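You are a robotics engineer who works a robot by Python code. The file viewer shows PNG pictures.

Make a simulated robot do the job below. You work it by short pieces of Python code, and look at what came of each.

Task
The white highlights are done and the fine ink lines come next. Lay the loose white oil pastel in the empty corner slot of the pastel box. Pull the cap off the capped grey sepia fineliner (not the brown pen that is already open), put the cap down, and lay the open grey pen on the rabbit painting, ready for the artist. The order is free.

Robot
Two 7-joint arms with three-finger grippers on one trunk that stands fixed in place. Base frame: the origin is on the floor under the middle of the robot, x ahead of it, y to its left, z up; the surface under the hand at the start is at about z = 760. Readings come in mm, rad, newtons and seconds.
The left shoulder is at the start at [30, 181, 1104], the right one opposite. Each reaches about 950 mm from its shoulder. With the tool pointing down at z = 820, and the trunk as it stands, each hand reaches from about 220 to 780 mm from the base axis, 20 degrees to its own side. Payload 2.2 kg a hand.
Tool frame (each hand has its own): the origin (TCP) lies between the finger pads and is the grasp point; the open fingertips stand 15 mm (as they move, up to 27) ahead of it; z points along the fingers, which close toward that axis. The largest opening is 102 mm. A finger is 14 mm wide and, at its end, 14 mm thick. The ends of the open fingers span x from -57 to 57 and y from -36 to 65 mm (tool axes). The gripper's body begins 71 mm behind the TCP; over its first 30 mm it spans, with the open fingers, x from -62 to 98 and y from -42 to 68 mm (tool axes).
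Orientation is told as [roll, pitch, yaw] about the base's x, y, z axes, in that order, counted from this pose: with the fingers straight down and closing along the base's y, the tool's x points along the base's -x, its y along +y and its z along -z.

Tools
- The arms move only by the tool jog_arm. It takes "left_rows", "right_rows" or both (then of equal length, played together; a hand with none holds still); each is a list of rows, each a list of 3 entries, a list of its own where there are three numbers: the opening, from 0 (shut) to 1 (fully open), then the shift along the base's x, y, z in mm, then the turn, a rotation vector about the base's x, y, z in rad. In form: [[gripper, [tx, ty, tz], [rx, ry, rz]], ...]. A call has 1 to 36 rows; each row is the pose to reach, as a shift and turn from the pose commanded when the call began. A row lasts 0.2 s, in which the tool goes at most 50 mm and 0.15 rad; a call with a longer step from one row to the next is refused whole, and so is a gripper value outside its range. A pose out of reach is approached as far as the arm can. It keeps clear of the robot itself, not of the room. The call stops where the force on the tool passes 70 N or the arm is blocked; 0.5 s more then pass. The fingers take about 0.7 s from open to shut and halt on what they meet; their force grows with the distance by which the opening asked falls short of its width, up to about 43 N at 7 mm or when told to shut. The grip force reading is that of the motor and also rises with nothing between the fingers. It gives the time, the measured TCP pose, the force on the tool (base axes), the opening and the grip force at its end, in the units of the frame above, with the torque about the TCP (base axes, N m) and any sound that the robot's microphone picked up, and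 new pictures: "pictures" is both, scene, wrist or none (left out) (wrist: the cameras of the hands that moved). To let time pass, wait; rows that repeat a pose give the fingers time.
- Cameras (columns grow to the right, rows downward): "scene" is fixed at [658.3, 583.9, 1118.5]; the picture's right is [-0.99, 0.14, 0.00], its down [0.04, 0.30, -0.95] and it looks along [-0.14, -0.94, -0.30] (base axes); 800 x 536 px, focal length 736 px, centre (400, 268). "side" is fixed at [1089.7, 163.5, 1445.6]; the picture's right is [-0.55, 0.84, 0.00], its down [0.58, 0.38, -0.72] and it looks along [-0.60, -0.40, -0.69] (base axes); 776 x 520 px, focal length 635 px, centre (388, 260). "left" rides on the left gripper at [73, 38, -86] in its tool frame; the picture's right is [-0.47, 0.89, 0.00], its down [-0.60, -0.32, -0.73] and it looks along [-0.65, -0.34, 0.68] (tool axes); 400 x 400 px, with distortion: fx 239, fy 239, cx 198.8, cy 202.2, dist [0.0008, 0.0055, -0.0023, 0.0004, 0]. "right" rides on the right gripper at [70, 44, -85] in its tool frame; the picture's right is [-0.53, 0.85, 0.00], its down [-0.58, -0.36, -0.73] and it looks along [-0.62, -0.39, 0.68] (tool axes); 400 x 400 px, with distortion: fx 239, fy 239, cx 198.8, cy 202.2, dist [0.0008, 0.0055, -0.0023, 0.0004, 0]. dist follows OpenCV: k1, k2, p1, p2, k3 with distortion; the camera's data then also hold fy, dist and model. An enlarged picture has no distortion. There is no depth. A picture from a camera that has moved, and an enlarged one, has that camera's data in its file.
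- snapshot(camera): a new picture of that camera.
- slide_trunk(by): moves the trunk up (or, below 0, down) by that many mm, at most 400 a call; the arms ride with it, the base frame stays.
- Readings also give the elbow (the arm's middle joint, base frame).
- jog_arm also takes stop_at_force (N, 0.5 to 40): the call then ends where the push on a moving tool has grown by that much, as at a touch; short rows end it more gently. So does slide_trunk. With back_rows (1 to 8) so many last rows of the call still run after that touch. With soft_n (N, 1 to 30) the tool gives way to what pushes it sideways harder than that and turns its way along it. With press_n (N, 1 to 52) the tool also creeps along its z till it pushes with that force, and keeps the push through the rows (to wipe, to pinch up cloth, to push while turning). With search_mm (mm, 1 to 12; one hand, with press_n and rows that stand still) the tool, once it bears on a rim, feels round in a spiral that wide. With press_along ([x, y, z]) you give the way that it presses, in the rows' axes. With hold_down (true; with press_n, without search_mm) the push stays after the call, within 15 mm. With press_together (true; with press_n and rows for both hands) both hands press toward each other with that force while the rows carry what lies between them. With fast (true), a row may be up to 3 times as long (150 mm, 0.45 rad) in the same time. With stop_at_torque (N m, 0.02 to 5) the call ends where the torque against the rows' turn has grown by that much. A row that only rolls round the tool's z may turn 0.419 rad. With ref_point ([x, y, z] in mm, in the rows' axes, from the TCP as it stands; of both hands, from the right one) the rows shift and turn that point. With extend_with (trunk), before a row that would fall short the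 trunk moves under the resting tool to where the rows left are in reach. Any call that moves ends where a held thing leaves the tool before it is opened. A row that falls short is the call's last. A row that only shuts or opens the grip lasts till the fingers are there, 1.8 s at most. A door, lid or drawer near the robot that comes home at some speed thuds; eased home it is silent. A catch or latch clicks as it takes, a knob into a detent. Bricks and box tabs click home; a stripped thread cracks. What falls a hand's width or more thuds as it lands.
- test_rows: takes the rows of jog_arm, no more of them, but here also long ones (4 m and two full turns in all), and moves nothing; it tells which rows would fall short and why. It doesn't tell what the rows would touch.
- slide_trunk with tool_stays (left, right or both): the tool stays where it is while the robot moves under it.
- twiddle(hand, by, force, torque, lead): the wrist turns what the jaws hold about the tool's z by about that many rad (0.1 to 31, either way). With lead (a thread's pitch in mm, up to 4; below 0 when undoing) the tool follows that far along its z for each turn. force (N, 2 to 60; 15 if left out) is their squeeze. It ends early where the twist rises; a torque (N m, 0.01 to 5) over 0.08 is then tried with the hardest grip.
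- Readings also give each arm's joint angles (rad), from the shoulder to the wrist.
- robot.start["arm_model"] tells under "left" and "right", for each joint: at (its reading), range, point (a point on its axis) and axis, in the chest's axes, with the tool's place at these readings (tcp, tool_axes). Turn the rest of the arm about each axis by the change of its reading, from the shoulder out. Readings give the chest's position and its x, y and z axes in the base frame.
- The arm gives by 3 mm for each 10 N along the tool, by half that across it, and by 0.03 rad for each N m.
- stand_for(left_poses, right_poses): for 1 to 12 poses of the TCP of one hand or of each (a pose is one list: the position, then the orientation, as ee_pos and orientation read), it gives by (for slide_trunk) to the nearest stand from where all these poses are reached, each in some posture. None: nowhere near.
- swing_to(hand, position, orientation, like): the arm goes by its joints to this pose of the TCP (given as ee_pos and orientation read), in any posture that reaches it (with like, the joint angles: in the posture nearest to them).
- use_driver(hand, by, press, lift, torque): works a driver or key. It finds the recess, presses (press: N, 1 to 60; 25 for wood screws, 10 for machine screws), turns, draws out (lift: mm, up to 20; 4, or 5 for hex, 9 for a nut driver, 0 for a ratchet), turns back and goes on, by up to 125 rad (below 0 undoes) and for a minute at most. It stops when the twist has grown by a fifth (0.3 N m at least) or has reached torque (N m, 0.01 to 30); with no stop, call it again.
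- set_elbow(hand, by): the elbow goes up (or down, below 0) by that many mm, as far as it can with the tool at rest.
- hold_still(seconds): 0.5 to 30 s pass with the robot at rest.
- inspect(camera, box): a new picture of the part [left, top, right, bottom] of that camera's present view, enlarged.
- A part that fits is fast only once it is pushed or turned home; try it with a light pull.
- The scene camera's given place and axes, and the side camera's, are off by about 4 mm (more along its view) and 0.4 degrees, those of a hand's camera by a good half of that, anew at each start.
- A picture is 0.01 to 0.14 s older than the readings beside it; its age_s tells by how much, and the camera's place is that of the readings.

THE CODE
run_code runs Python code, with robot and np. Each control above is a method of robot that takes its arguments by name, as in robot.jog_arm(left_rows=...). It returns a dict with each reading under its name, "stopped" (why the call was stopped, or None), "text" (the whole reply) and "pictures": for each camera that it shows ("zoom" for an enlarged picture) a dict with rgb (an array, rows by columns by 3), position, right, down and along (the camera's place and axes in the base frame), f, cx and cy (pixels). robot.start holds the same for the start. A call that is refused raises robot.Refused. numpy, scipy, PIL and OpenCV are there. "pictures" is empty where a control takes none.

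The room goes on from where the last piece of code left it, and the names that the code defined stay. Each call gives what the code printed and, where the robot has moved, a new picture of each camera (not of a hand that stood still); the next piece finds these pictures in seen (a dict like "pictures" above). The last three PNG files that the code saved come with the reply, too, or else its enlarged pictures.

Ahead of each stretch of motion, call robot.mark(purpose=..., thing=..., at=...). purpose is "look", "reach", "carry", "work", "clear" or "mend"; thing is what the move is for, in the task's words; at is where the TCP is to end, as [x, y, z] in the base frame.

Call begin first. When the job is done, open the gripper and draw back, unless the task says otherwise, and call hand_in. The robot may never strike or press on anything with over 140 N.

Request:
begin()

```text
The code runs in /workdir/runs/start0.
time_s: 0.0
left_ee_pos: [494.8, 14.3, 1060.1]
left_orientation: [0.003, 0.001, 0.0]
left_wrist_force: [-0.4, 0.0, -0.7]
left_ft_torque: [-0.02, 0.0, -0.01]
left_width: 100.1
left_gripper_force: 0.1
left_joint angles: [-0.447, 0.424, 0.187, 1.621, -0.356, 1.091, 0.641]
left_elbow: [222.7, 195.9, 1420.8]
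right_ee_pos: [481.3, -341.0, 1070.3]
right_orientation: [0.001, 0.002, 0.0]
right_wrist_force: [0.2, 0.3, -0.2]
right_ft_torque: [0.0, 0.01, -0.03]
right_width: 99.5
right_gripper_force: 0.0
right_joint angles: [0.18, 0.14, 0.208, 1.651, -0.386, 1.108, -0.012]
right_elbow: [153.6, -321.0, 1425.8]
trunk travel left (down, up): [-188.0, 352.0]
chest position: [2.8, -1.6, 1102.7]
chest axes: [[1.0, -0.0002, -0.0029], [0.0002, 1.0, 0.001], [0.0029, -0.001, 1.0]]
at 0 s; pictures: scene, right, left, side
```

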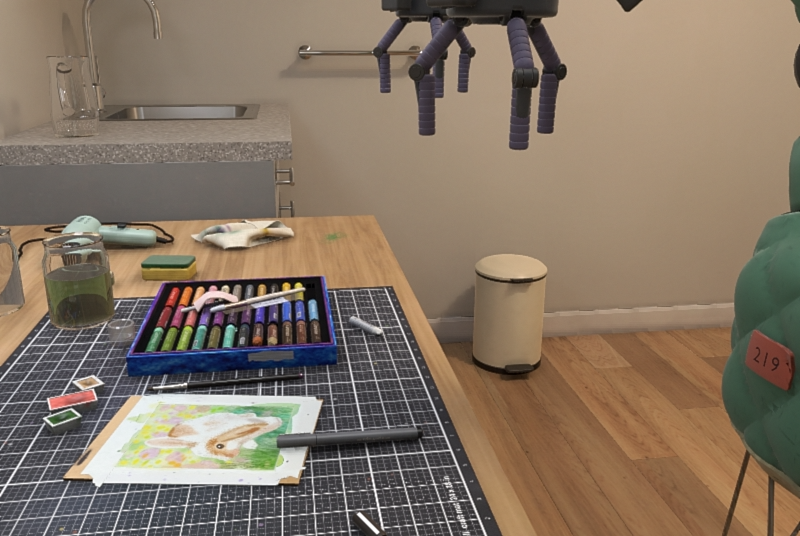

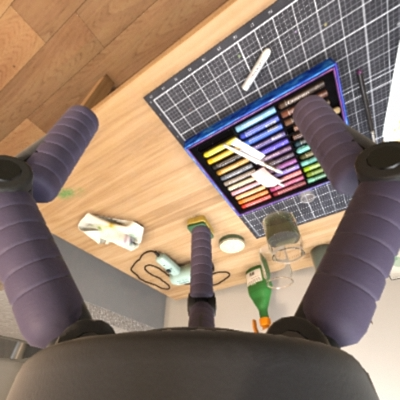

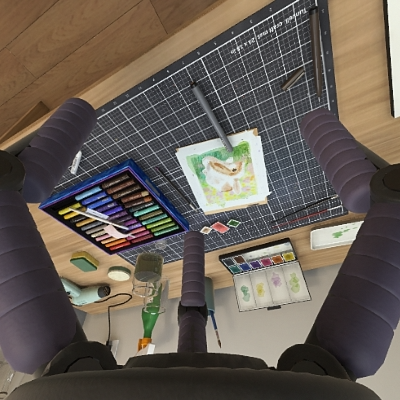

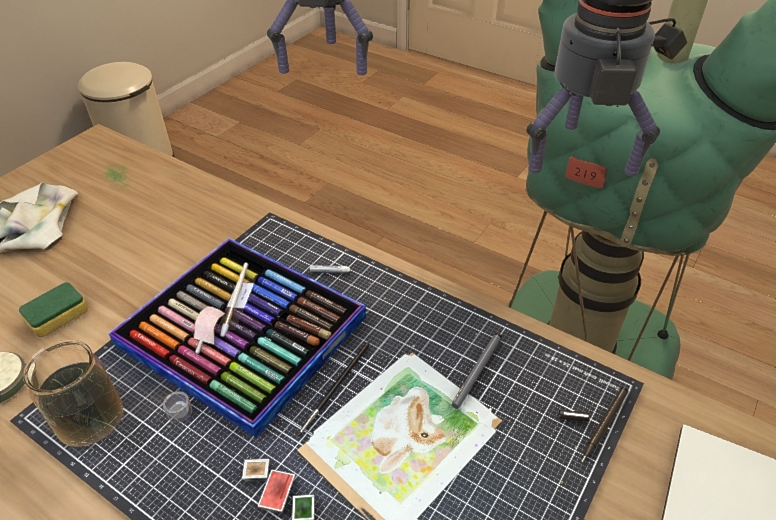

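```python
from PIL import Image
print(robot.start.keys())
print(robot.start["arm_model"])
for k,v in robot.start['pictures'].items():
    print(k, {a:(b if a!='rgb' else b.shape) for a,b in v.items()})
Z={}
Z['box_side']=robot.inspect(camera='side', box=[200,220,380,360])['pictures']['zoom']
Z['pen_side']=robot.inspect(camera='side', box=[420,320,540,420])['pictures']['zoom']
Z['pen_scene']=robot.inspect(camera='scene', box=[265,385,435,490])['pictures']['zoom']
for k,v in Z.items():
    print(k, {a:(b if a!='rgb' else b.shape) for a,b in v.items()})
```

```text
dict_keys(['stopped', 'text', 'time_s', 'left_ee_pos', 'left_orientation', 'left_wrist_force', 'left_ft_torque', 'left_width', 'left_gripper_force', 'left_joint angles', 'left_elbow', 'right_ee_pos', 'right_orientation', 'right_wrist_force', 'right_ft_torque', 'right_width', 'right_gripper_force', 'right_joint angles', 'right_elbow', 'trunk travel left (down, up)', 'chest position', 'chest axes', 'pictures', 'arm_model'])
{'left': {'at': [-0.44698, 0.42412, 0.18675, 1.62141, -0.35692, 1.09118, 0.64141], 'range': [[-2.25147, 2.25147], [-1.46608, 2.05949], [-0.45379, 1.65806], [0.03491, 2.56563], [-2.86234, 2.86234], [-2.00713, 2.00713], [-3.00197, 3.00197]], 'point': [[27.3, 124.8, -156.1], [26.8, 182.3, 1.2], [95.8, 209.7, 173.1], [220.3, 198.7, 317.6], [320.1, 140.8, 298.6], [487.7, 15.9, 191.1], [488.0, 15.8, 121.1]], 'axis': [[-0.0027, 0.3438, 0.939], [0.4331, 0.8468, -0.3088], [0.4331, 0.8468, -0.3088], [0.4331, 0.8468, -0.3088], [-0.7128, 0.5314, 0.4577], [0.5985, 0.8011, 0.0019], [-0.0046, 0.0011, 1.0]], 'slides': [False, False, False, False, False, False, False], 'tcp': [488.7, 15.7, -37.4], 'tool_axes': [[-1.0, 0.0002, -0.0046], [0.0002, 1.0, -0.0011], [0.0046, -0.0011, -1.0]]}, 'right': {'at': [0.17994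, 0.13928, 0.20822, 1.65038, -0.38607, 1.10794, -0.01239], 'range': [[-2.25147, 2.25147], [-1.46608, 2.05949], [-0.45379, 1.65806], [0.03491, 2.56563], [-2.86234, 2.86234], [-2.00713, 2.00713], [-3.00197, 3.00197]], 'point': [[27.3, -122.9, -155.8], [26.8, -180.1, 1.6], [51.9, -247.9, 174.3], [149.4, -320.4, 321.7], [263.9, -336.2, 304.4], [474.7, -338.9, 200.4], [475.0, -338.9, 130.4]], 'axis': [[0.0027, 0.342, -0.9397], [0.1781, 0.9245, 0.337], [0.1781, 0.9245, 0.337], [0.1781, 0.9245, 0.337], [0.8967, -0.0115, -0.4424], [0.0124, 0.9999, -0.0007], [0.0046, -0.0008, -1.0]], 'slides': [False, False, False, False, False, False, False], 'tcp': [475.8, -339.0, -28.1], 'tool_axes': [[-1.0, 0.0001, -0.0046], [0.0001, 1.0, -0.0008], [0.0046, -0.0008, -1.0]]}}
scene {'position': array([ 658.3,  583.9, 1118.5]), 'right': array([-0.9899,  0.142 ,  0.    ]), 'down': array([ 0.0428,  0.2982, -0.9535]), 'along': array([-0.1354, -0.9439, -0.3013]), 'f': 736.3, 'cx': 400.0, 'cy': 268.0, 'age_s': 0.083, 'rgb': (536, 800, 3)}
right {'position': array([ 411.4, -296.7, 1154.7]), 'right': array([ 5.327e-01,  8.463e-01, -5.000e-04]), 'down': array([ 0.5785, -0.3637,  0.7301]), 'along': array([ 0.6177, -0.3892, -0.6833]), 'f': 239.0, 'cx': 198.8, 'cy': 202.2, 'fy': 239.0, 'dist': array([ 0.0008,  0.0055, -0.0023,  0.0004,  0.    ]), 'model': 'radial', 'age_s': 0.05, 'rgb': (400, 400, 3)}
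left {'position': array([ 420.2,   50.2, 1145.8]), 'right': array([4.660e-01, 8.848e-01, 5.000e-04]), 'down': array([ 0.6042, -0.3186,  0.7304]), 'along': array([ 0.6464, -0.3401, -0.6829]), 'f': 239.0, 'cx': 198.8, 'cy': 202.2, 'fy': 239.0, 'dist': array([ 0.0008,  0.0055, -0.0023,  0.0004,  0.    ]), 'model': 'radial', 'age_s': 0.051, 'rgb': (400, 400, 3)}
side {'position': array([1089.7,  163.5, 1445.6]), 'right': array([-0.5493,  0.8356,  0.    ]), 'down': array([ 0.5767,  0.3792, -0.7236]), 'along': array([-0.6046, -0.3975, -0.6902]), 'f': 635.1, 'cx': 388.0, 'cy': 260.0, 'age_s': 0.061, 'rgb': (520, 776, 3)}
box_side {'position': array([1089.7,  163.5, 1445.6]), 'right': array([-0.5493,  0.8356,  0.    ]), 'down': array([ 0.5767,  0.3792, -0.7236]), 'along': array([-0.6046, -0.3975, -0.6902]), 'f': 2358.8, 'cx': 752.0, 'cy': 148.6, 'age_s': 0.061, 'rgb': (520, 776, 3)}
pen_side {'position': array([1089.7,  163.5, 1445.6]), 'right': array([-0.5493,  0.8356,  0.    ]), 'down': array([ 0.5767,  0.3792, -0.7236]), 'along': array([-0.6046, -0.3975, -0.6902]), 'f': 3302.3, 'cx': -90.4, 'cy': -312.0, 'age_s': 0.061, 'rgb': (520, 776, 3)}
pen_scene {'position': array([ 658.3,  583.9, 1118.5]), 'right': array([-0.9899,  0.142 ,  0.    ]), 'down': array([ 0.0428,  0.2982, -0.9535]), 'along': array([-0.1354, -0.9439, -0.3013]), 'f': 3465.1, 'cx': 635.3, 'cy': -529.6, 'age_s': 0.083, 'rgb': (536, 800, 3)}
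at 0 s; pictures: 002_zoom.png, 003_zoom.png, 004_zoom.png
```

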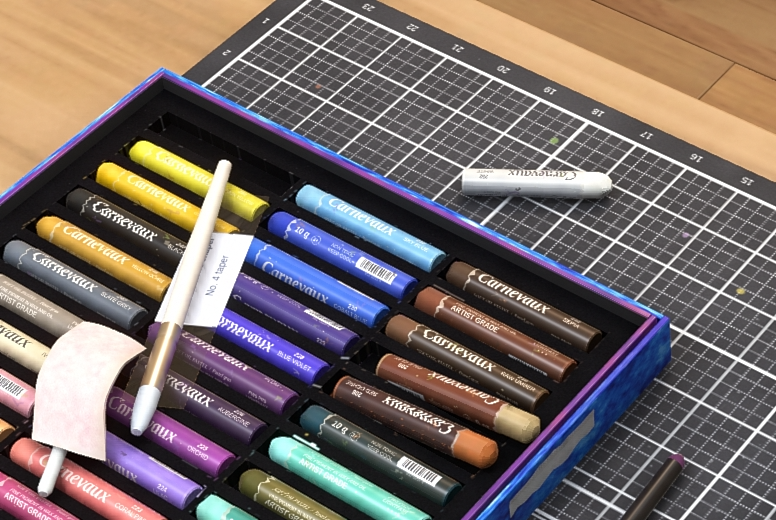

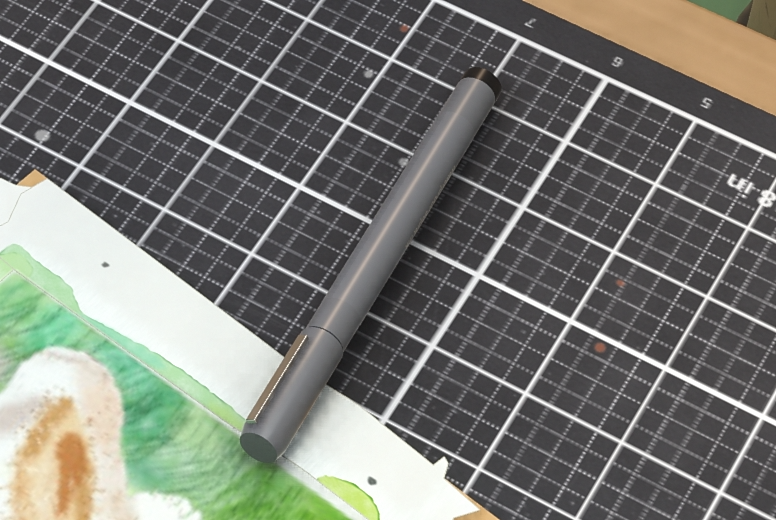

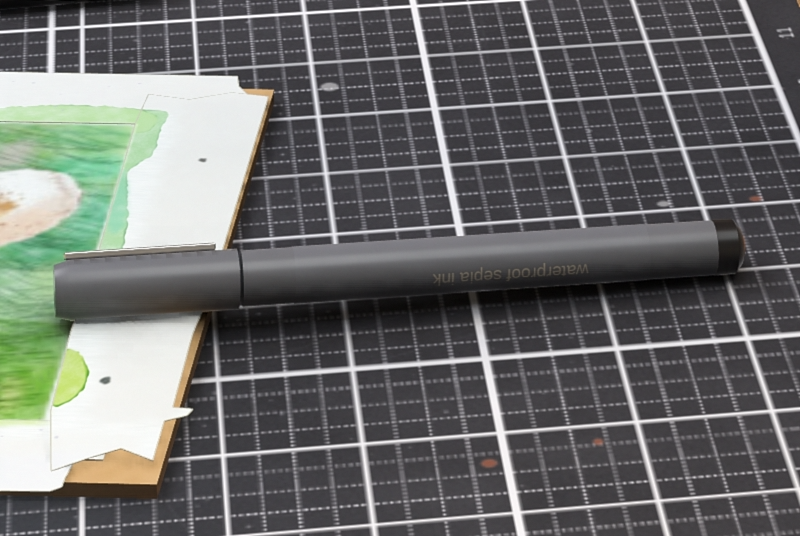

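```python
Z['slot_side']=robot.inspect(camera='side', box=[200,225,310,305])['pictures']['zoom']
Z['box_scene']=robot.inspect(camera='scene', box=[255,262,395,356])['pictures']['zoom']
Z['box_right']=robot.inspect(camera='right', box=[170,35,310,175])['pictures']['zoom']
```

```text
at 0 s; pictures: 005_zoom.png, 006_zoom.png, 007_zoom.png
```

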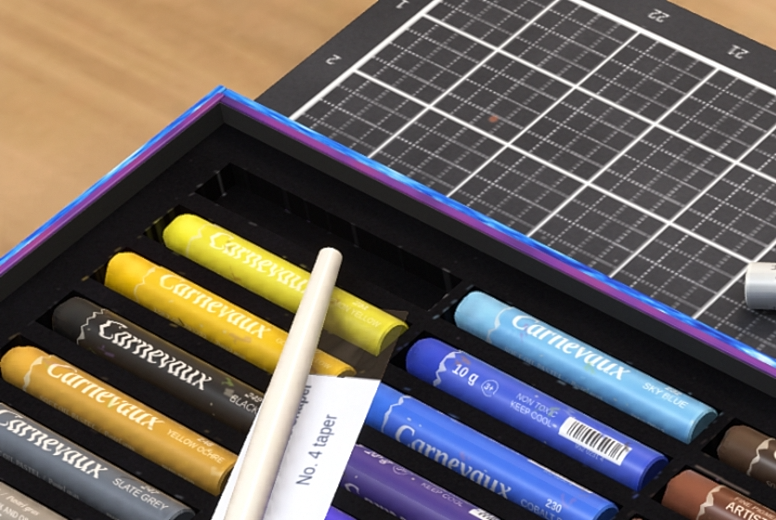

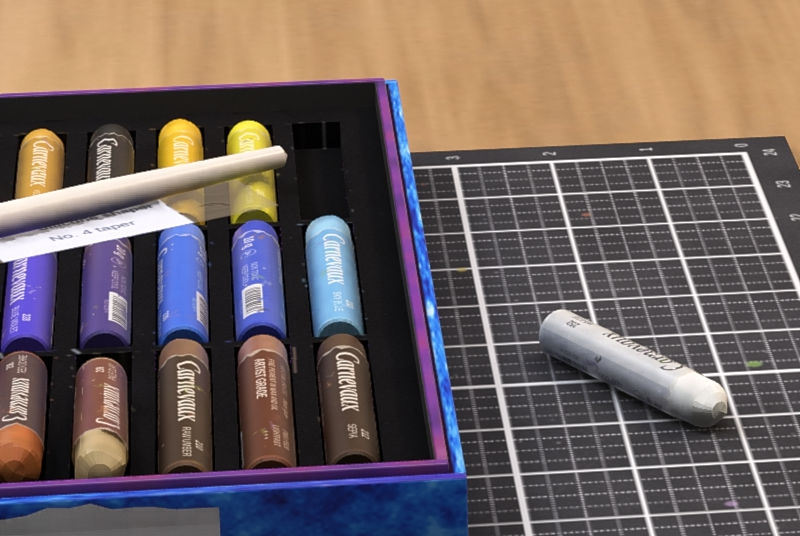

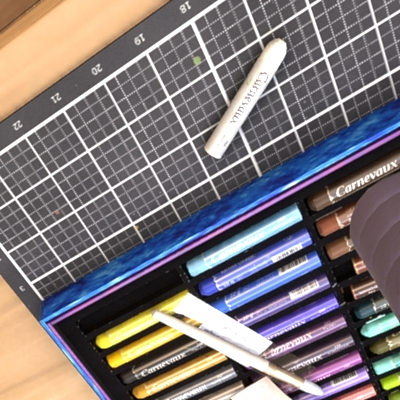

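```python
import cv2
from scipy.spatial.transform import Rotation as Rot
def ray(p,uv):
    u,v=uv
    x=(u-p['cx'])/p['f']; y=(v-p['cy'])/p.get('fy',p['f'])
    if 'dist' in p and p['dist'] is not None:
        K=np.array([[p['f'],0,p['cx']],[0,p.get('fy',p['f']),p['cy']],[0,0,1]])
        x,y=cv2.undistortPoints(np.array([[[u,v]]],float),K,np.array(p['dist'],float))[0,0]
    d=np.array(p['along'])+x*np.array(p['right'])+y*np.array(p['down'])
    return np.array(p['position'],float), d/np.linalg.norm(d)
def onz(p,uv,z):
    o,d=ray(p,uv); return o+d*(z-o[2])/d[2]
def tri(*obs):
    A=np.zeros((3,3));b=np.zeros(3);rs=[]
    for p,uv in obs:
        o,d=ray(p,uv); M=np.eye(3)-np.outer(d,d); A+=M;b+=M@o; rs.append((o,M))
    X=np.linalg.solve(A,b)
    return X.round(1),[round(float(np.linalg.norm(M@(X-o))),1) for o,M in rs]
def proj(p,X):
    d=np.array(X,float)-p['position']; z=d@p['along']
    x=(d@p['right'])/z;y=(d@p['down'])/z
    return np.stack([p['cx']+p['f']*x,p['cy']+p.get('fy',p['f'])*y],-1)
print('box corner',tri((Z['slot_side'],(222,87)),(Z['box_scene'],(397,80)),(Z['box_right'],(41,321))))
print('pastel flat end',tri((Z['box_side'],(464,182)),(Z['box_scene'],(553,329)),(Z['box_right'],(213,153))))
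print('pastel tip',tri((Z['box_side'],(611,186)),(Z['box_scene'],(720,408)),(Z['box_right'],(281,41))))
print('skyblue tip',tri((Z['slot_side'],(459,305)),(Z['box_scene'],(327,222)),(Z['box_right'],(188,269))))
print('pen cap end',tri((Z['pen_side'],(258,447)),(Z['pen_scene'],(56,291))))
print('pen back end',tri((Z['pen_side'],(486,77)),(Z['pen_scene'],(744,246))))
print('pen joint',tri((Z['pen_side'],(325,343)),(Z['pen_scene'],(241,278))))
print('brush end',tri((Z['slot_side'],(330,254)),(Z['box_scene'],(285,156)),(Z['box_right'],(154,314))))
Z['pen_left']=robot.inspect(camera='left', box=[160,65,270,175])['pictures']['zoom']
Z['paint_left']=robot.inspect(camera='left', box=[165,115,280,230])['pictures']['zoom']
Z['paint_side']=robot.inspect(camera='side', box=[280,340,520,520])['pictures']['zoom']
```

```text
box corner (array([ 613.2, -451.4,  783.2]), [7.0, 9.2, 3.5])
pastel flat end (array([ 584. , -315.9,  765.2]), [7.1, 9.3, 3.8])
pastel tip (array([ 552. , -264.8,  764.7]), [6.8, 8.7, 3.6])
skyblue tip (array([ 634.2, -357.5,  778.2]), [6.2, 8.8, 4.0])
pen cap end (array([680.7,  -7.7, 775. ]), [5.4, 5.4])
pen back end (array([546.8, -14. , 770.7]), [6.1, 6.1])
pen joint (array([645.7,  -8.6, 774.5]), [5.5, 5.5])
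brush end (array([ 644.2, -387. ,  786.4]), [6.9, 8.2, 2.7])
at 0 s; pictures: 008_zoom.png, 009_zoom.png, 010_zoom.png
```

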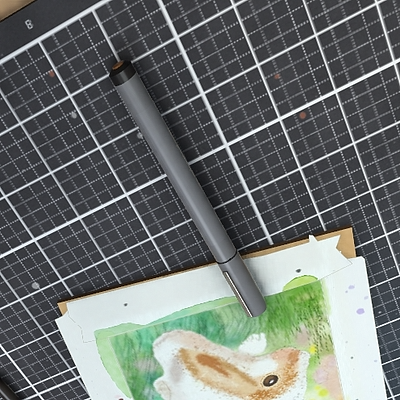

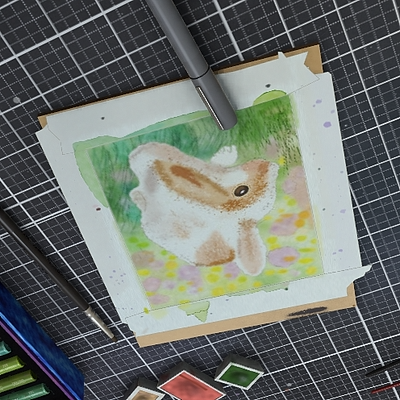

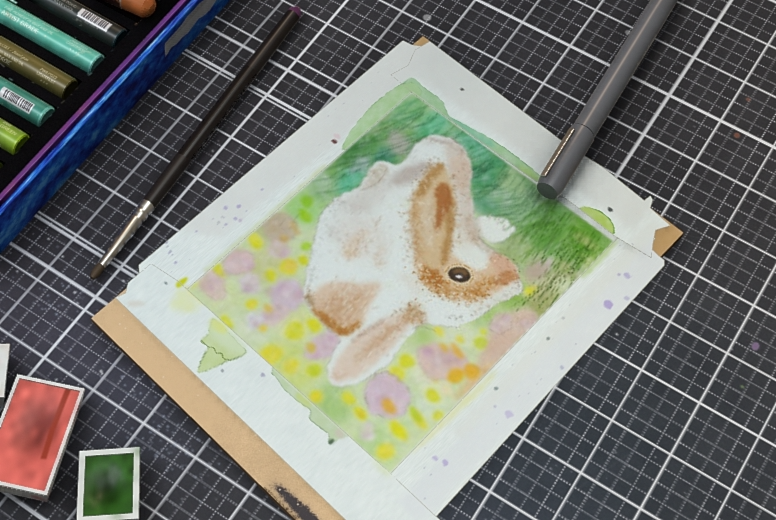

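```python
from scipy.optimize import least_squares
def mosaic(cam,box,S=4):
    # returns a picture dict with S-fold enlargement of the box
    base=robot.snapshot(camera=cam)['pictures'][cam]
    H,W=base['rgb'].shape[:2]
    l,t,r,b=box
    out=np.zeros((int((b-t)*S),int((r-l)*S),3),np.uint8)
    P={k:base[k] for k in ('position','right','down','along')}
    P['f']=base['f']*S; P['cx']=(base['cx']-l)*S; P['cy']=(base['cy']-t)*S
    tw,th=W//S,H//S
    for y in range(t,b,th-4):
        for x in range(l,r,tw-4):
            x0=min(x,W-tw);y0=min(y,H-th)
            z=robot.inspect(camera=cam,box=[x0,y0,x0+tw,y0+th])['pictures']['zoom']
            k=P['f']/z['f']
            M=np.array([[k,0,P['cx']-k*z['cx']],[0,k,P['cy']-k*z['cy']]])
            w=cv2.warpAffine(z['rgb'],M,out.shape[1::-1]); m=cv2.warpAffine(np.full(z['rgb'].shape[:2],255,np.uint8),M,out.shape[1::-1])
            out[m==255]=w[m==255]
    P['rgb']=out;P['cam']=cam
    return P
import io,contextlib
M0={}
with contextlib.redirect_stdout(io.StringIO()):
    M0['side']=mosaic('side',[0,0,776,520],4)
    M0['scene']=mosaic('scene',[0,0,600,536],4)
    M0['left']=mosaic('left',[0,0,400,400],4)
    M0['right']=mosaic('right',[0,0,400,400],4)
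def ortho(p,x0,x1,y0,y1,z,s=2):
    # rows: x decreasing downward ; cols: y decreasing to right (robot's view)
    xs=np.arange(x1,x0,-1/s);ys=np.arange(y1,y0,-1/s)
    X,Y=np.meshgrid(xs,ys,indexing='ij')
    uv=proj(p,np.stack([X,Y,np.full_like(X,z)],-1)).astype(np.float32)
    return cv2.remap(p['rgb'],uv[...,0],uv[...,1],cv2.INTER_LINEAR)
Image.fromarray(ortho(M0['side'],450,1000,-520,220,761,2)).save('a.png')
Image.fromarray(M0['left']['rgb']).save('b.png')
Image.fromarray(M0['right']['rgb']).save('c.png')
```

```text
at 0 s; pictures: a.png, b.png, c.png
```

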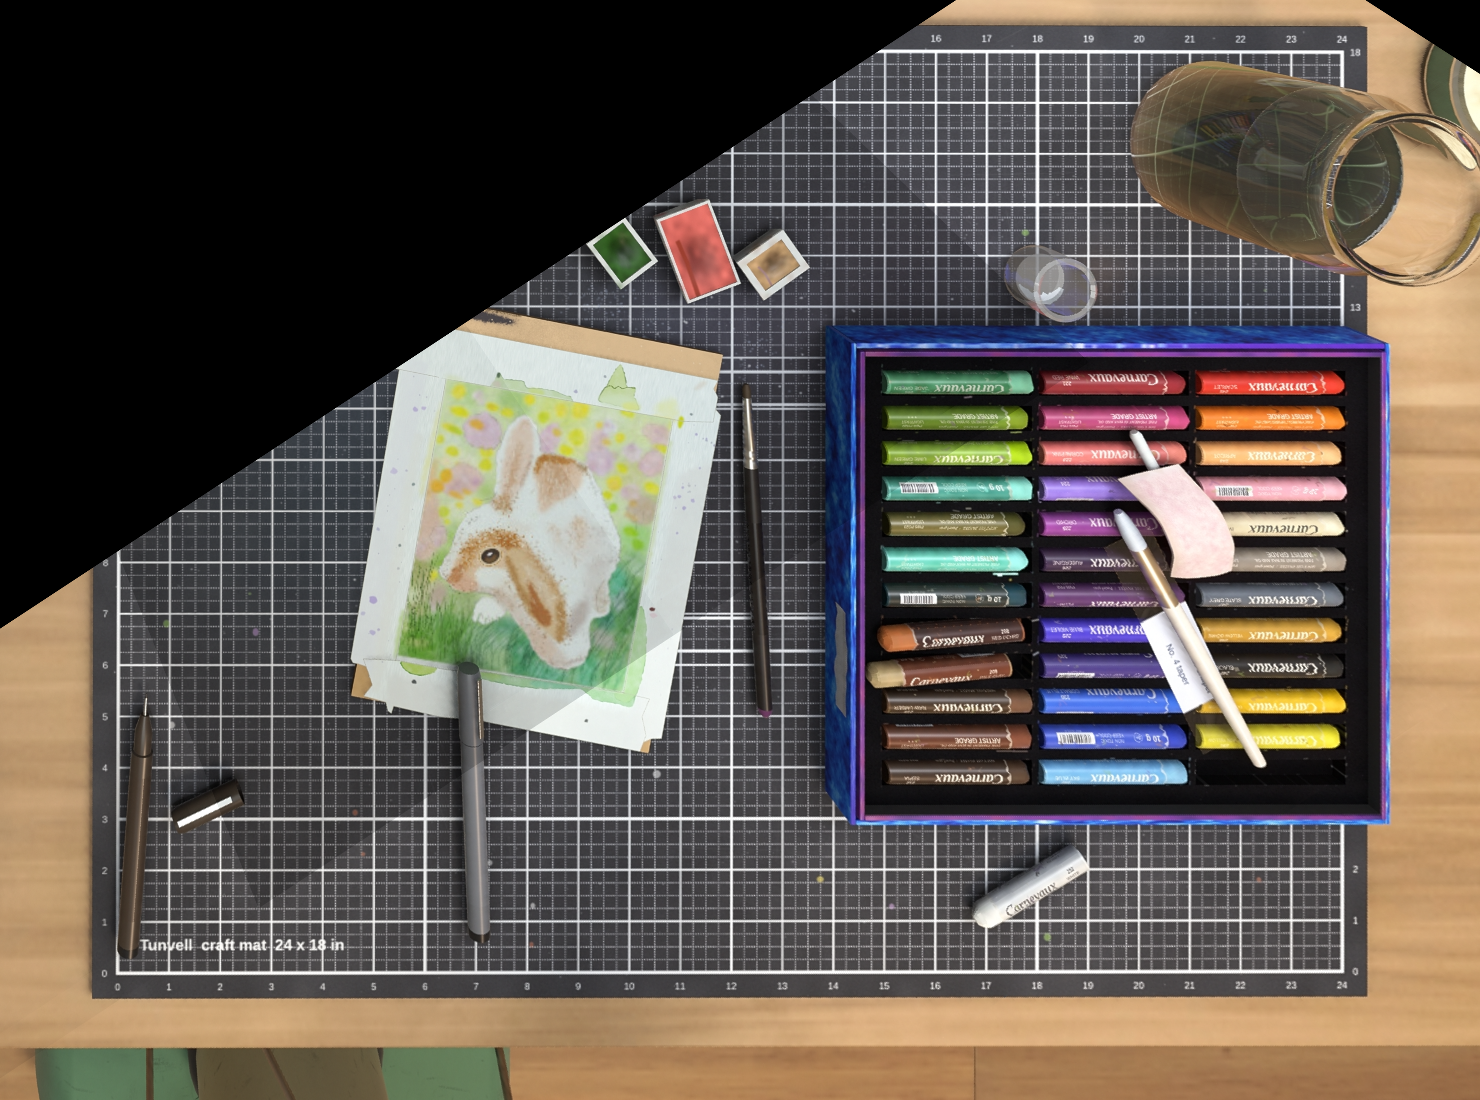

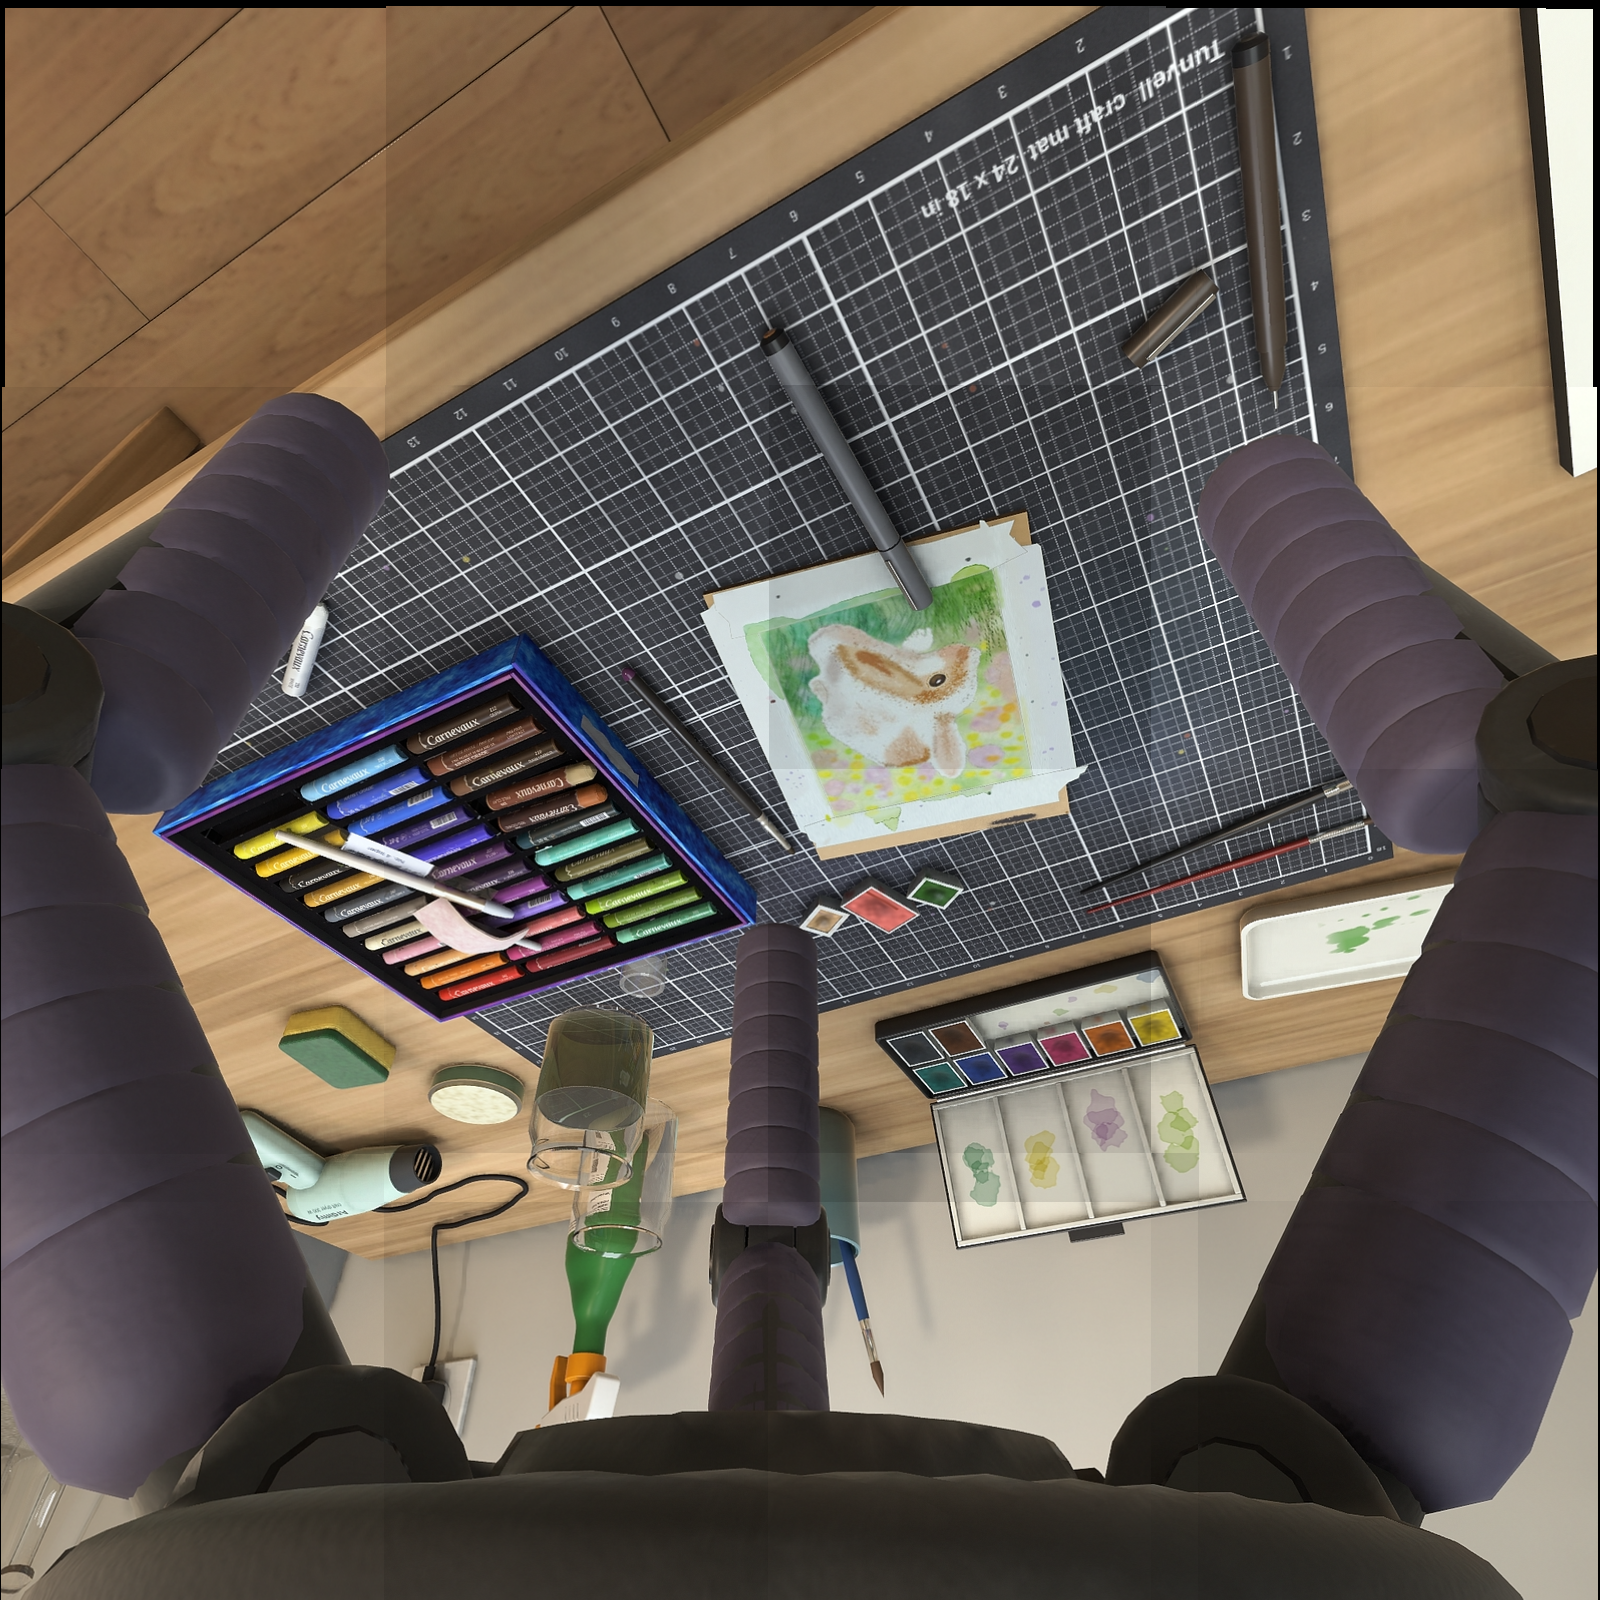

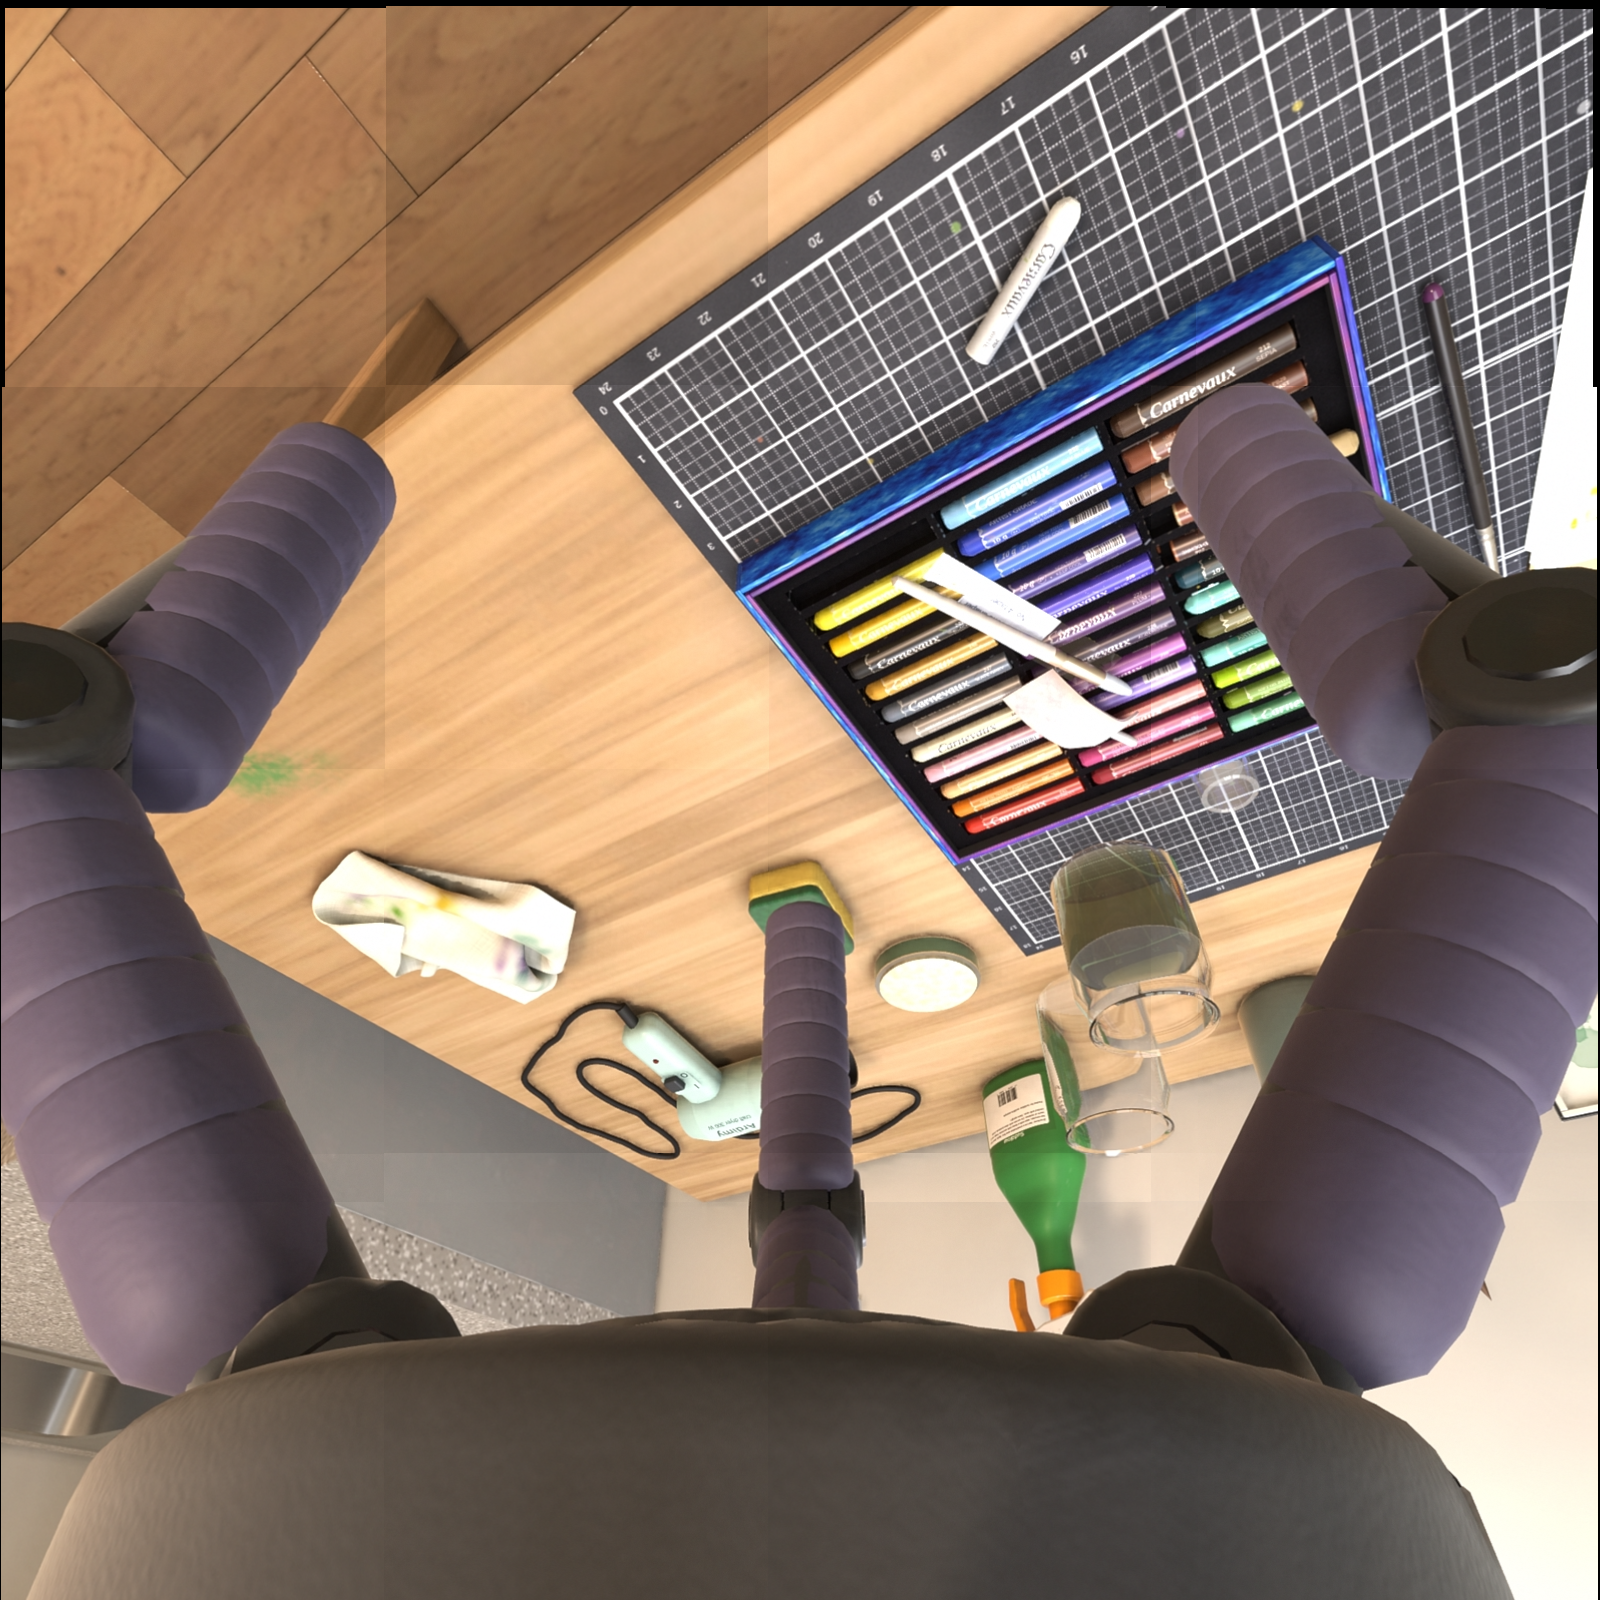

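```python
def matpt(m,i,j):
    x0,y0,z0,th=m[:4]; s=25.4
    i=np.asarray(i,float);j=np.asarray(j,float)
    c,sn=np.cos(th),np.sin(th)
    return np.stack([x0+s*(j*c+i*sn), y0+s*(j*sn-i*c), np.full_like(i,z0)],-1)
def detect(p,m,R=9,thr=0.55):
    g=cv2.cvtColor(p['rgb'],cv2.COLOR_RGB2GRAY).astype(np.float32)
    s=5; h=9
    t=np.arange(-h*s,h*s+1)/s
    l=np.exp(-t**2/(2*0.55**2))
    T=np.maximum(l[:,None],l[None,:]).astype(np.float32)
    a=np.arange(-(h+R)*s,(h+R)*s+1)/s/25.4
    out=[]
    for i in range(1,24):
        for j in range(1,18):
            I,J=np.meshgrid(i+a,j+a,indexing='ij')
            X=matpt(m,I,J)
            if ((X[0,0]-p['position'])@p['along'])<20: continue
            uv=proj(p,X).astype(np.float32)
            if uv.min()<10 or uv[...,0].max()>g.shape[1]-10 or uv[...,1].max()>g.shape[0]-10: continue
            w=cv2.remap(g,uv[...,0],uv[...,1],cv2.INTER_LINEAR)
            r=cv2.matchTemplate(w,T,cv2.TM_CCOEFF_NORMED)
            k=np.unravel_index(r.argmax(),r.shape)
            if r[k]<thr or min(k)==0 or max(k)==r.shape[0]-1: continue
            sub=lambda A,B,C:0.5*(A-C)/(A-2*B+C)
            di=(k[0]+sub(r[k[0]-1,k[1]],r[k],r[k[0]+1,k[1]])-R*s)/s/25.4
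            dj=(k[1]+sub(r[k[0],k[1]-1],r[k],r[k[0],k[1]+1])-R*s)/s/25.4
            out.append((i,j,*proj(p,matpt(m,i+di,j+dj))))
    return np.array(out)
def adj(p,d):
    q=dict(p); Rm=Rot.from_rotvec(d[3:6]).as_matrix()
    q['position']=np.array(p['position'])+d[:3]
    A=np.stack([p['right'],p['down'],p['along']],1); U,_,Vt=np.linalg.svd(A); A=Rm@U@Vt
    q['right'],q['down'],q['along']=A.T
    return q
def pnp(p,m,D):
    f=lambda d:(proj(adj(p,d),matpt(m,D[:,0],D[:,1]))-D[:,2:]).ravel()
    r=least_squares(f,np.zeros(6),loss='soft_l1',x_scale=[1,1,1,.002,.002,.002])
    r=least_squares(f,r.x,loss='cauchy',x_scale=[1,1,1,.002,.002,.002])
    e=np.linalg.norm(f(r.x).reshape(-1,2),axis=1)
    return r.x,e
for n,uv in (('pen_side',(42,135)),('pen_scene',(329,87)),('pen_left',(35,286)),('box_side',(554,140)),('box_scene',(755,364)),('box_right',(197,61))):
    print(n,onz(Z[n],uv,762).round(1))
m0=np.array([515,161,762,0.0])
DET={}
for c in M0:
    D=detect(M0[c],m0,R=12)
    d,e=pnp(M0[c],m0,D)
    print(c,len(D),d.round(4),np.median(e))
    D=detect(adj(M0[c],d),m0,R=2)
    d,e=pnp(M0[c],m0,D)
    DET[c]=D[e<1.5]
    print(c,len(D),len(DET[c]),d[:3].round(1),np.degrees(d[3:]).round(2),np.median(e))
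```

```text
pen_side [ 613.9 -107.7  762. ]
pen_scene [627.8 -99.9 762. ]
pen_left [ 617.5 -115.   762. ]
box_side [ 532.3 -302.8  762. ]
box_scene [ 549.4 -290.7  762. ]
box_right [ 535.4 -305.9  762. ]
side 146 [-6.1353e+00  4.6369e+00 -3.3003e+00 -5.2000e-03 -3.4000e-03  2.8000e-03] 0.11485290875512144
side 139 136 [-6.2  4.7 -3.3] [-0.3  -0.2   0.16] 0.10072521493001219
scene 124 [ 2.14720e+00 -3.22681e+01 -4.15370e+01 -3.34000e-02  1.60000e-03
  3.90000e-03] 9.62304522470934
scene 48 11 [  3.2 -32.7 -41.9] [-1.95  0.05  0.1 ] 5.58416648706288
left 206 [-1.1227e+00  7.1852e+00 -2.6313e+00 -2.2000e-03  4.3000e-03  2.6000e-03] 0.12001013387946807
left 176 175 [-1.1  7.2 -2.6] [-0.13  0.25  0.15] 0.08954843039958454
right 70 [-2.9970e+00  6.0035e+00  2.2482e+00 -2.2000e-03  9.0000e-04 -5.3000e-03] 0.12994967236581279
right 68 68 [-3.   6.1  2.3] [-0.13  0.06 -0.3 ] 0.12351770570614921
at 0 s; pictures: none, as the robot has not moved
```

```python
ms=np.array([528,169,762,0.012])
D=detect(M0['scene'],ms,R=8); d,e=pnp(M0['scene'],m0,D); print(len(D),np.median(e))
D=detect(adj(M0['scene'],d),m0,R=2); d,e=pnp(M0['scene'],m0,D); DET['scene']=D[e<1.5]
print(len(D),len(DET['scene']),d[:3].round(1),np.degrees(d[3:]).round(2),np.median(e))
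cams=['scene','side','left','right']
def joint(x):
    m=x[:4]; r=[]
    for k,c in enumerate(cams):
        d=x[4+6*k:10+6*k]; D=DET[c]
        r.append(((proj(adj(M0[c],d),matpt(m,D[:,0],D[:,1]))-D[:,2:])/0.3).ravel())
        s=1 if k<2 else 0.6
        r.append(d[:3]/(3*s)); r.append(d[3:]/np.radians(0.3*s))
    return np.concatenate(r)
r=least_squares(joint,np.r_[m0,np.zeros(24)],x_scale='jac')
print(r.x[:4], np.sqrt(np.diag(np.linalg.inv(r.jac.T@r.jac)))[:4])
mat=r.x[:4]
C0={}
for k,c in enumerate(cams):
    d=r.x[4+6*k:10+6*k]; print(c,d[:3].round(1),np.degrees(d[3:]).round(2)); C0[c]=adj(M0[c],d)
Z['f_scene']=robot.inspect(camera='scene', box=[360,0,580,160])['pictures']['zoom']
Z['f_side']=robot.inspect(camera='side', box=[490,0,720,185])['pictures']['zoom']
Z['fr_side']=robot.inspect(camera='side', box=[255,0,385,87])['pictures']['zoom']
```

```text
129 0.1336034829094259
139 139 [-6.4  3.1  3.2] [-0.11  0.31 -0.48] 0.11903933032279843
[5.17999423e+02 1.55090245e+02 7.62151877e+02 1.01143856e-03] [1.11721915 1.09400314 1.09241079 0.00160647]
scene [-3.8 -2.7  3.3] [-0.11  0.31 -0.43]
side [-3.2 -0.6 -3.2] [-0.3  -0.2   0.22]
left [ 2.   1.2 -2.5] [-0.13  0.25  0.21]
right [0.5 0.  2.4] [-0.13  0.06 -0.24]
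at 0 s; pictures: 110_zoom.png, 111_zoom.png, 112_zoom.png
```

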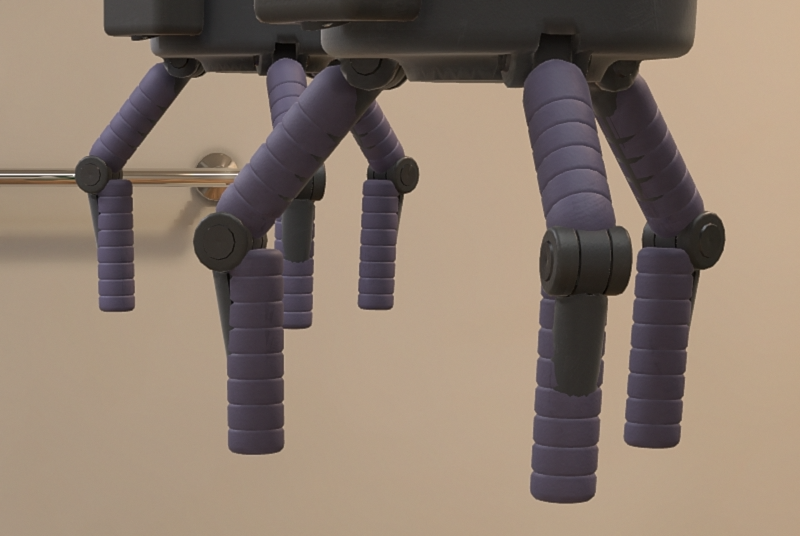

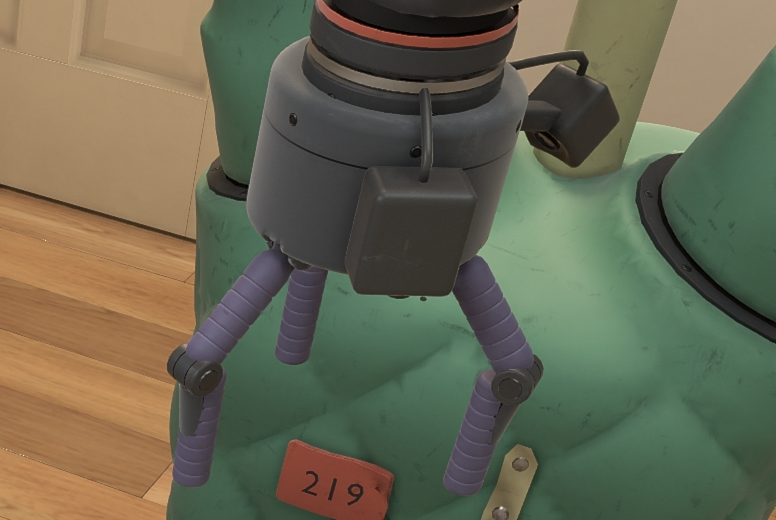

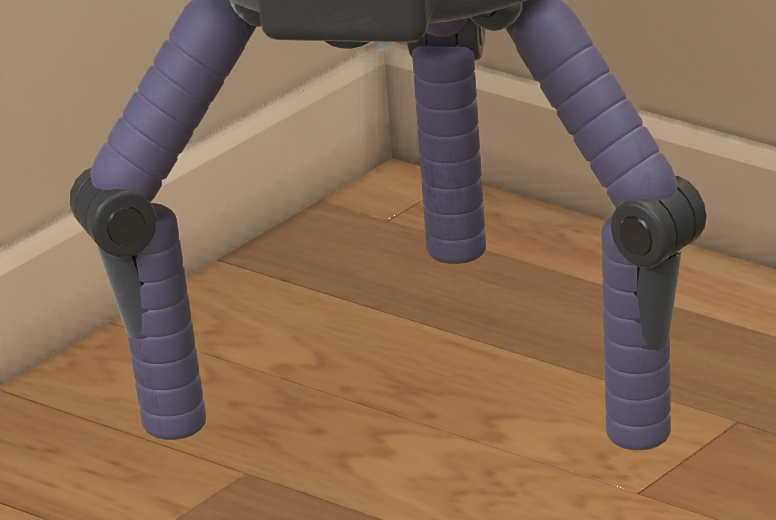

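```python
DC={c:r.x[4+6*k:10+6*k].copy() for k,c in enumerate(cams)}
def cz(n): return adj(Z[n],DC[n.split('_')[1]])
R0=np.diag([-1.,1,-1])
def Rof(o): return Rot.from_euler('xyz',o).as_matrix()@R0
def oof(R): return Rot.from_matrix(R@R0.T).as_euler('xyz')
S=robot.start
tips={'left':[((256,450),(190,478)),((563,497),(463,486)),((652,444),(292,357))],
      'right':[((117,309),(174,425)),((295,326),(638,435)),((375,307),(456,251))]}
for h in tips:
    R=Rof(S[h+'_orientation']);p=np.array(S[h+'_ee_pos']);L=[]
    for a,b in tips[h]:
        X,e=tri((cz('f_scene'),a),(cz('f_side' if h=='left' else 'fr_side'),b)); L.append(R.T@(X-p)); print(h,L[-1].round(1),e)
    print(np.mean(L,0))
print('box corner',tri((cz('slot_side'),(222,87)),(cz('box_scene'),(397,80)),(cz('box_right'),(41,321))))
print('pastel flat end',tri((cz('box_side'),(464,182)),(cz('box_scene'),(553,329)),(cz('box_right'),(213,153))))
print('pastel tip',tri((cz('box_side'),(611,186)),(cz('box_scene'),(720,408)),(cz('box_right'),(281,41))))
print('skyblue tip',tri((cz('slot_side'),(459,305)),(cz('box_scene'),(327,222)),(cz('box_right'),(188,269))))
print('pen cap end',tri((cz('pen_side'),(258,447)),(cz('pen_scene'),(56,291)),(cz('pen_left'),(258,313))))
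print('pen back end',tri((cz('pen_side'),(486,77)),(cz('pen_scene'),(744,246)),(cz('pen_left'),(118,65))))
print('pen joint',tri((cz('pen_side'),(325,343)),(cz('pen_scene'),(241,278))))
print('brush end',tri((cz('slot_side'),(330,254)),(cz('box_scene'),(285,156)),(cz('box_right'),(154,314))))
def gam(a,g=0.45): return (255*(a/255.)**g).astype(np.uint8)
with contextlib.redirect_stdout(io.StringIO()):
    Z['slot_scene']=robot.inspect(camera='scene', box=[272,272,342,319])['pictures']['zoom']
    Z['slot_right']=robot.inspect(camera='right', box=[182,105,248,171])['pictures']['zoom']
Image.fromarray(gam(Z['slot_side']['rgb'])).resize((1552,1040),Image.BICUBIC).save('a.png')
Image.fromarray(gam(Z['slot_scene']['rgb'])).save('b.png')
Image.fromarray(gam(Z['slot_right']['rgb'])).resize((1000,1000),Image.BICUBIC).save('c.png')
```

```text
left [-47.  -29.3  13.6] [0.1, 0.1]
left [ 3.2 58.3 13.6] [0.0, 0.0]
left [ 53.4 -29.1  13.5] [0.0, 0.0]
[ 3.18646507 -0.0739427  13.53636565]
right [-47.9 -28.7  14.9] [0.1, 0.1]
right [ 3.3 57.6 15.3] [0.3, 0.3]
right [ 52.2 -28.6  14.8] [0.1, 0.1]
[ 2.50339495  0.08502825 14.97179591]
box corner (array([ 609.2, -454.6,  786. ]), [0.3, 0.4, 0.3])
pastel flat end (array([ 580.4, -319.2,  768.1]), [0.2, 0.3, 0.3])
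pastel tip (array([ 548.6, -268. ,  767.6]), [0.4, 0.4, 0.2])
skyblue tip (array([ 630.3, -360.8,  781.1]), [0.9, 0.8, 1.1])
pen cap end (array([675.6, -15.7, 773.2]), [0.0, 0.9, 0.9])
pen back end (array([540. , -22.5, 767.7]), [0.1, 0.4, 0.4])
pen joint (array([639.7, -17. , 771.6]), [0.1, 0.1])
brush end (array([ 640.2, -390.2,  789.3]), [0.2, 1.2, 1.0])
at 0 s; pictures: a.png, b.png, c.png
```

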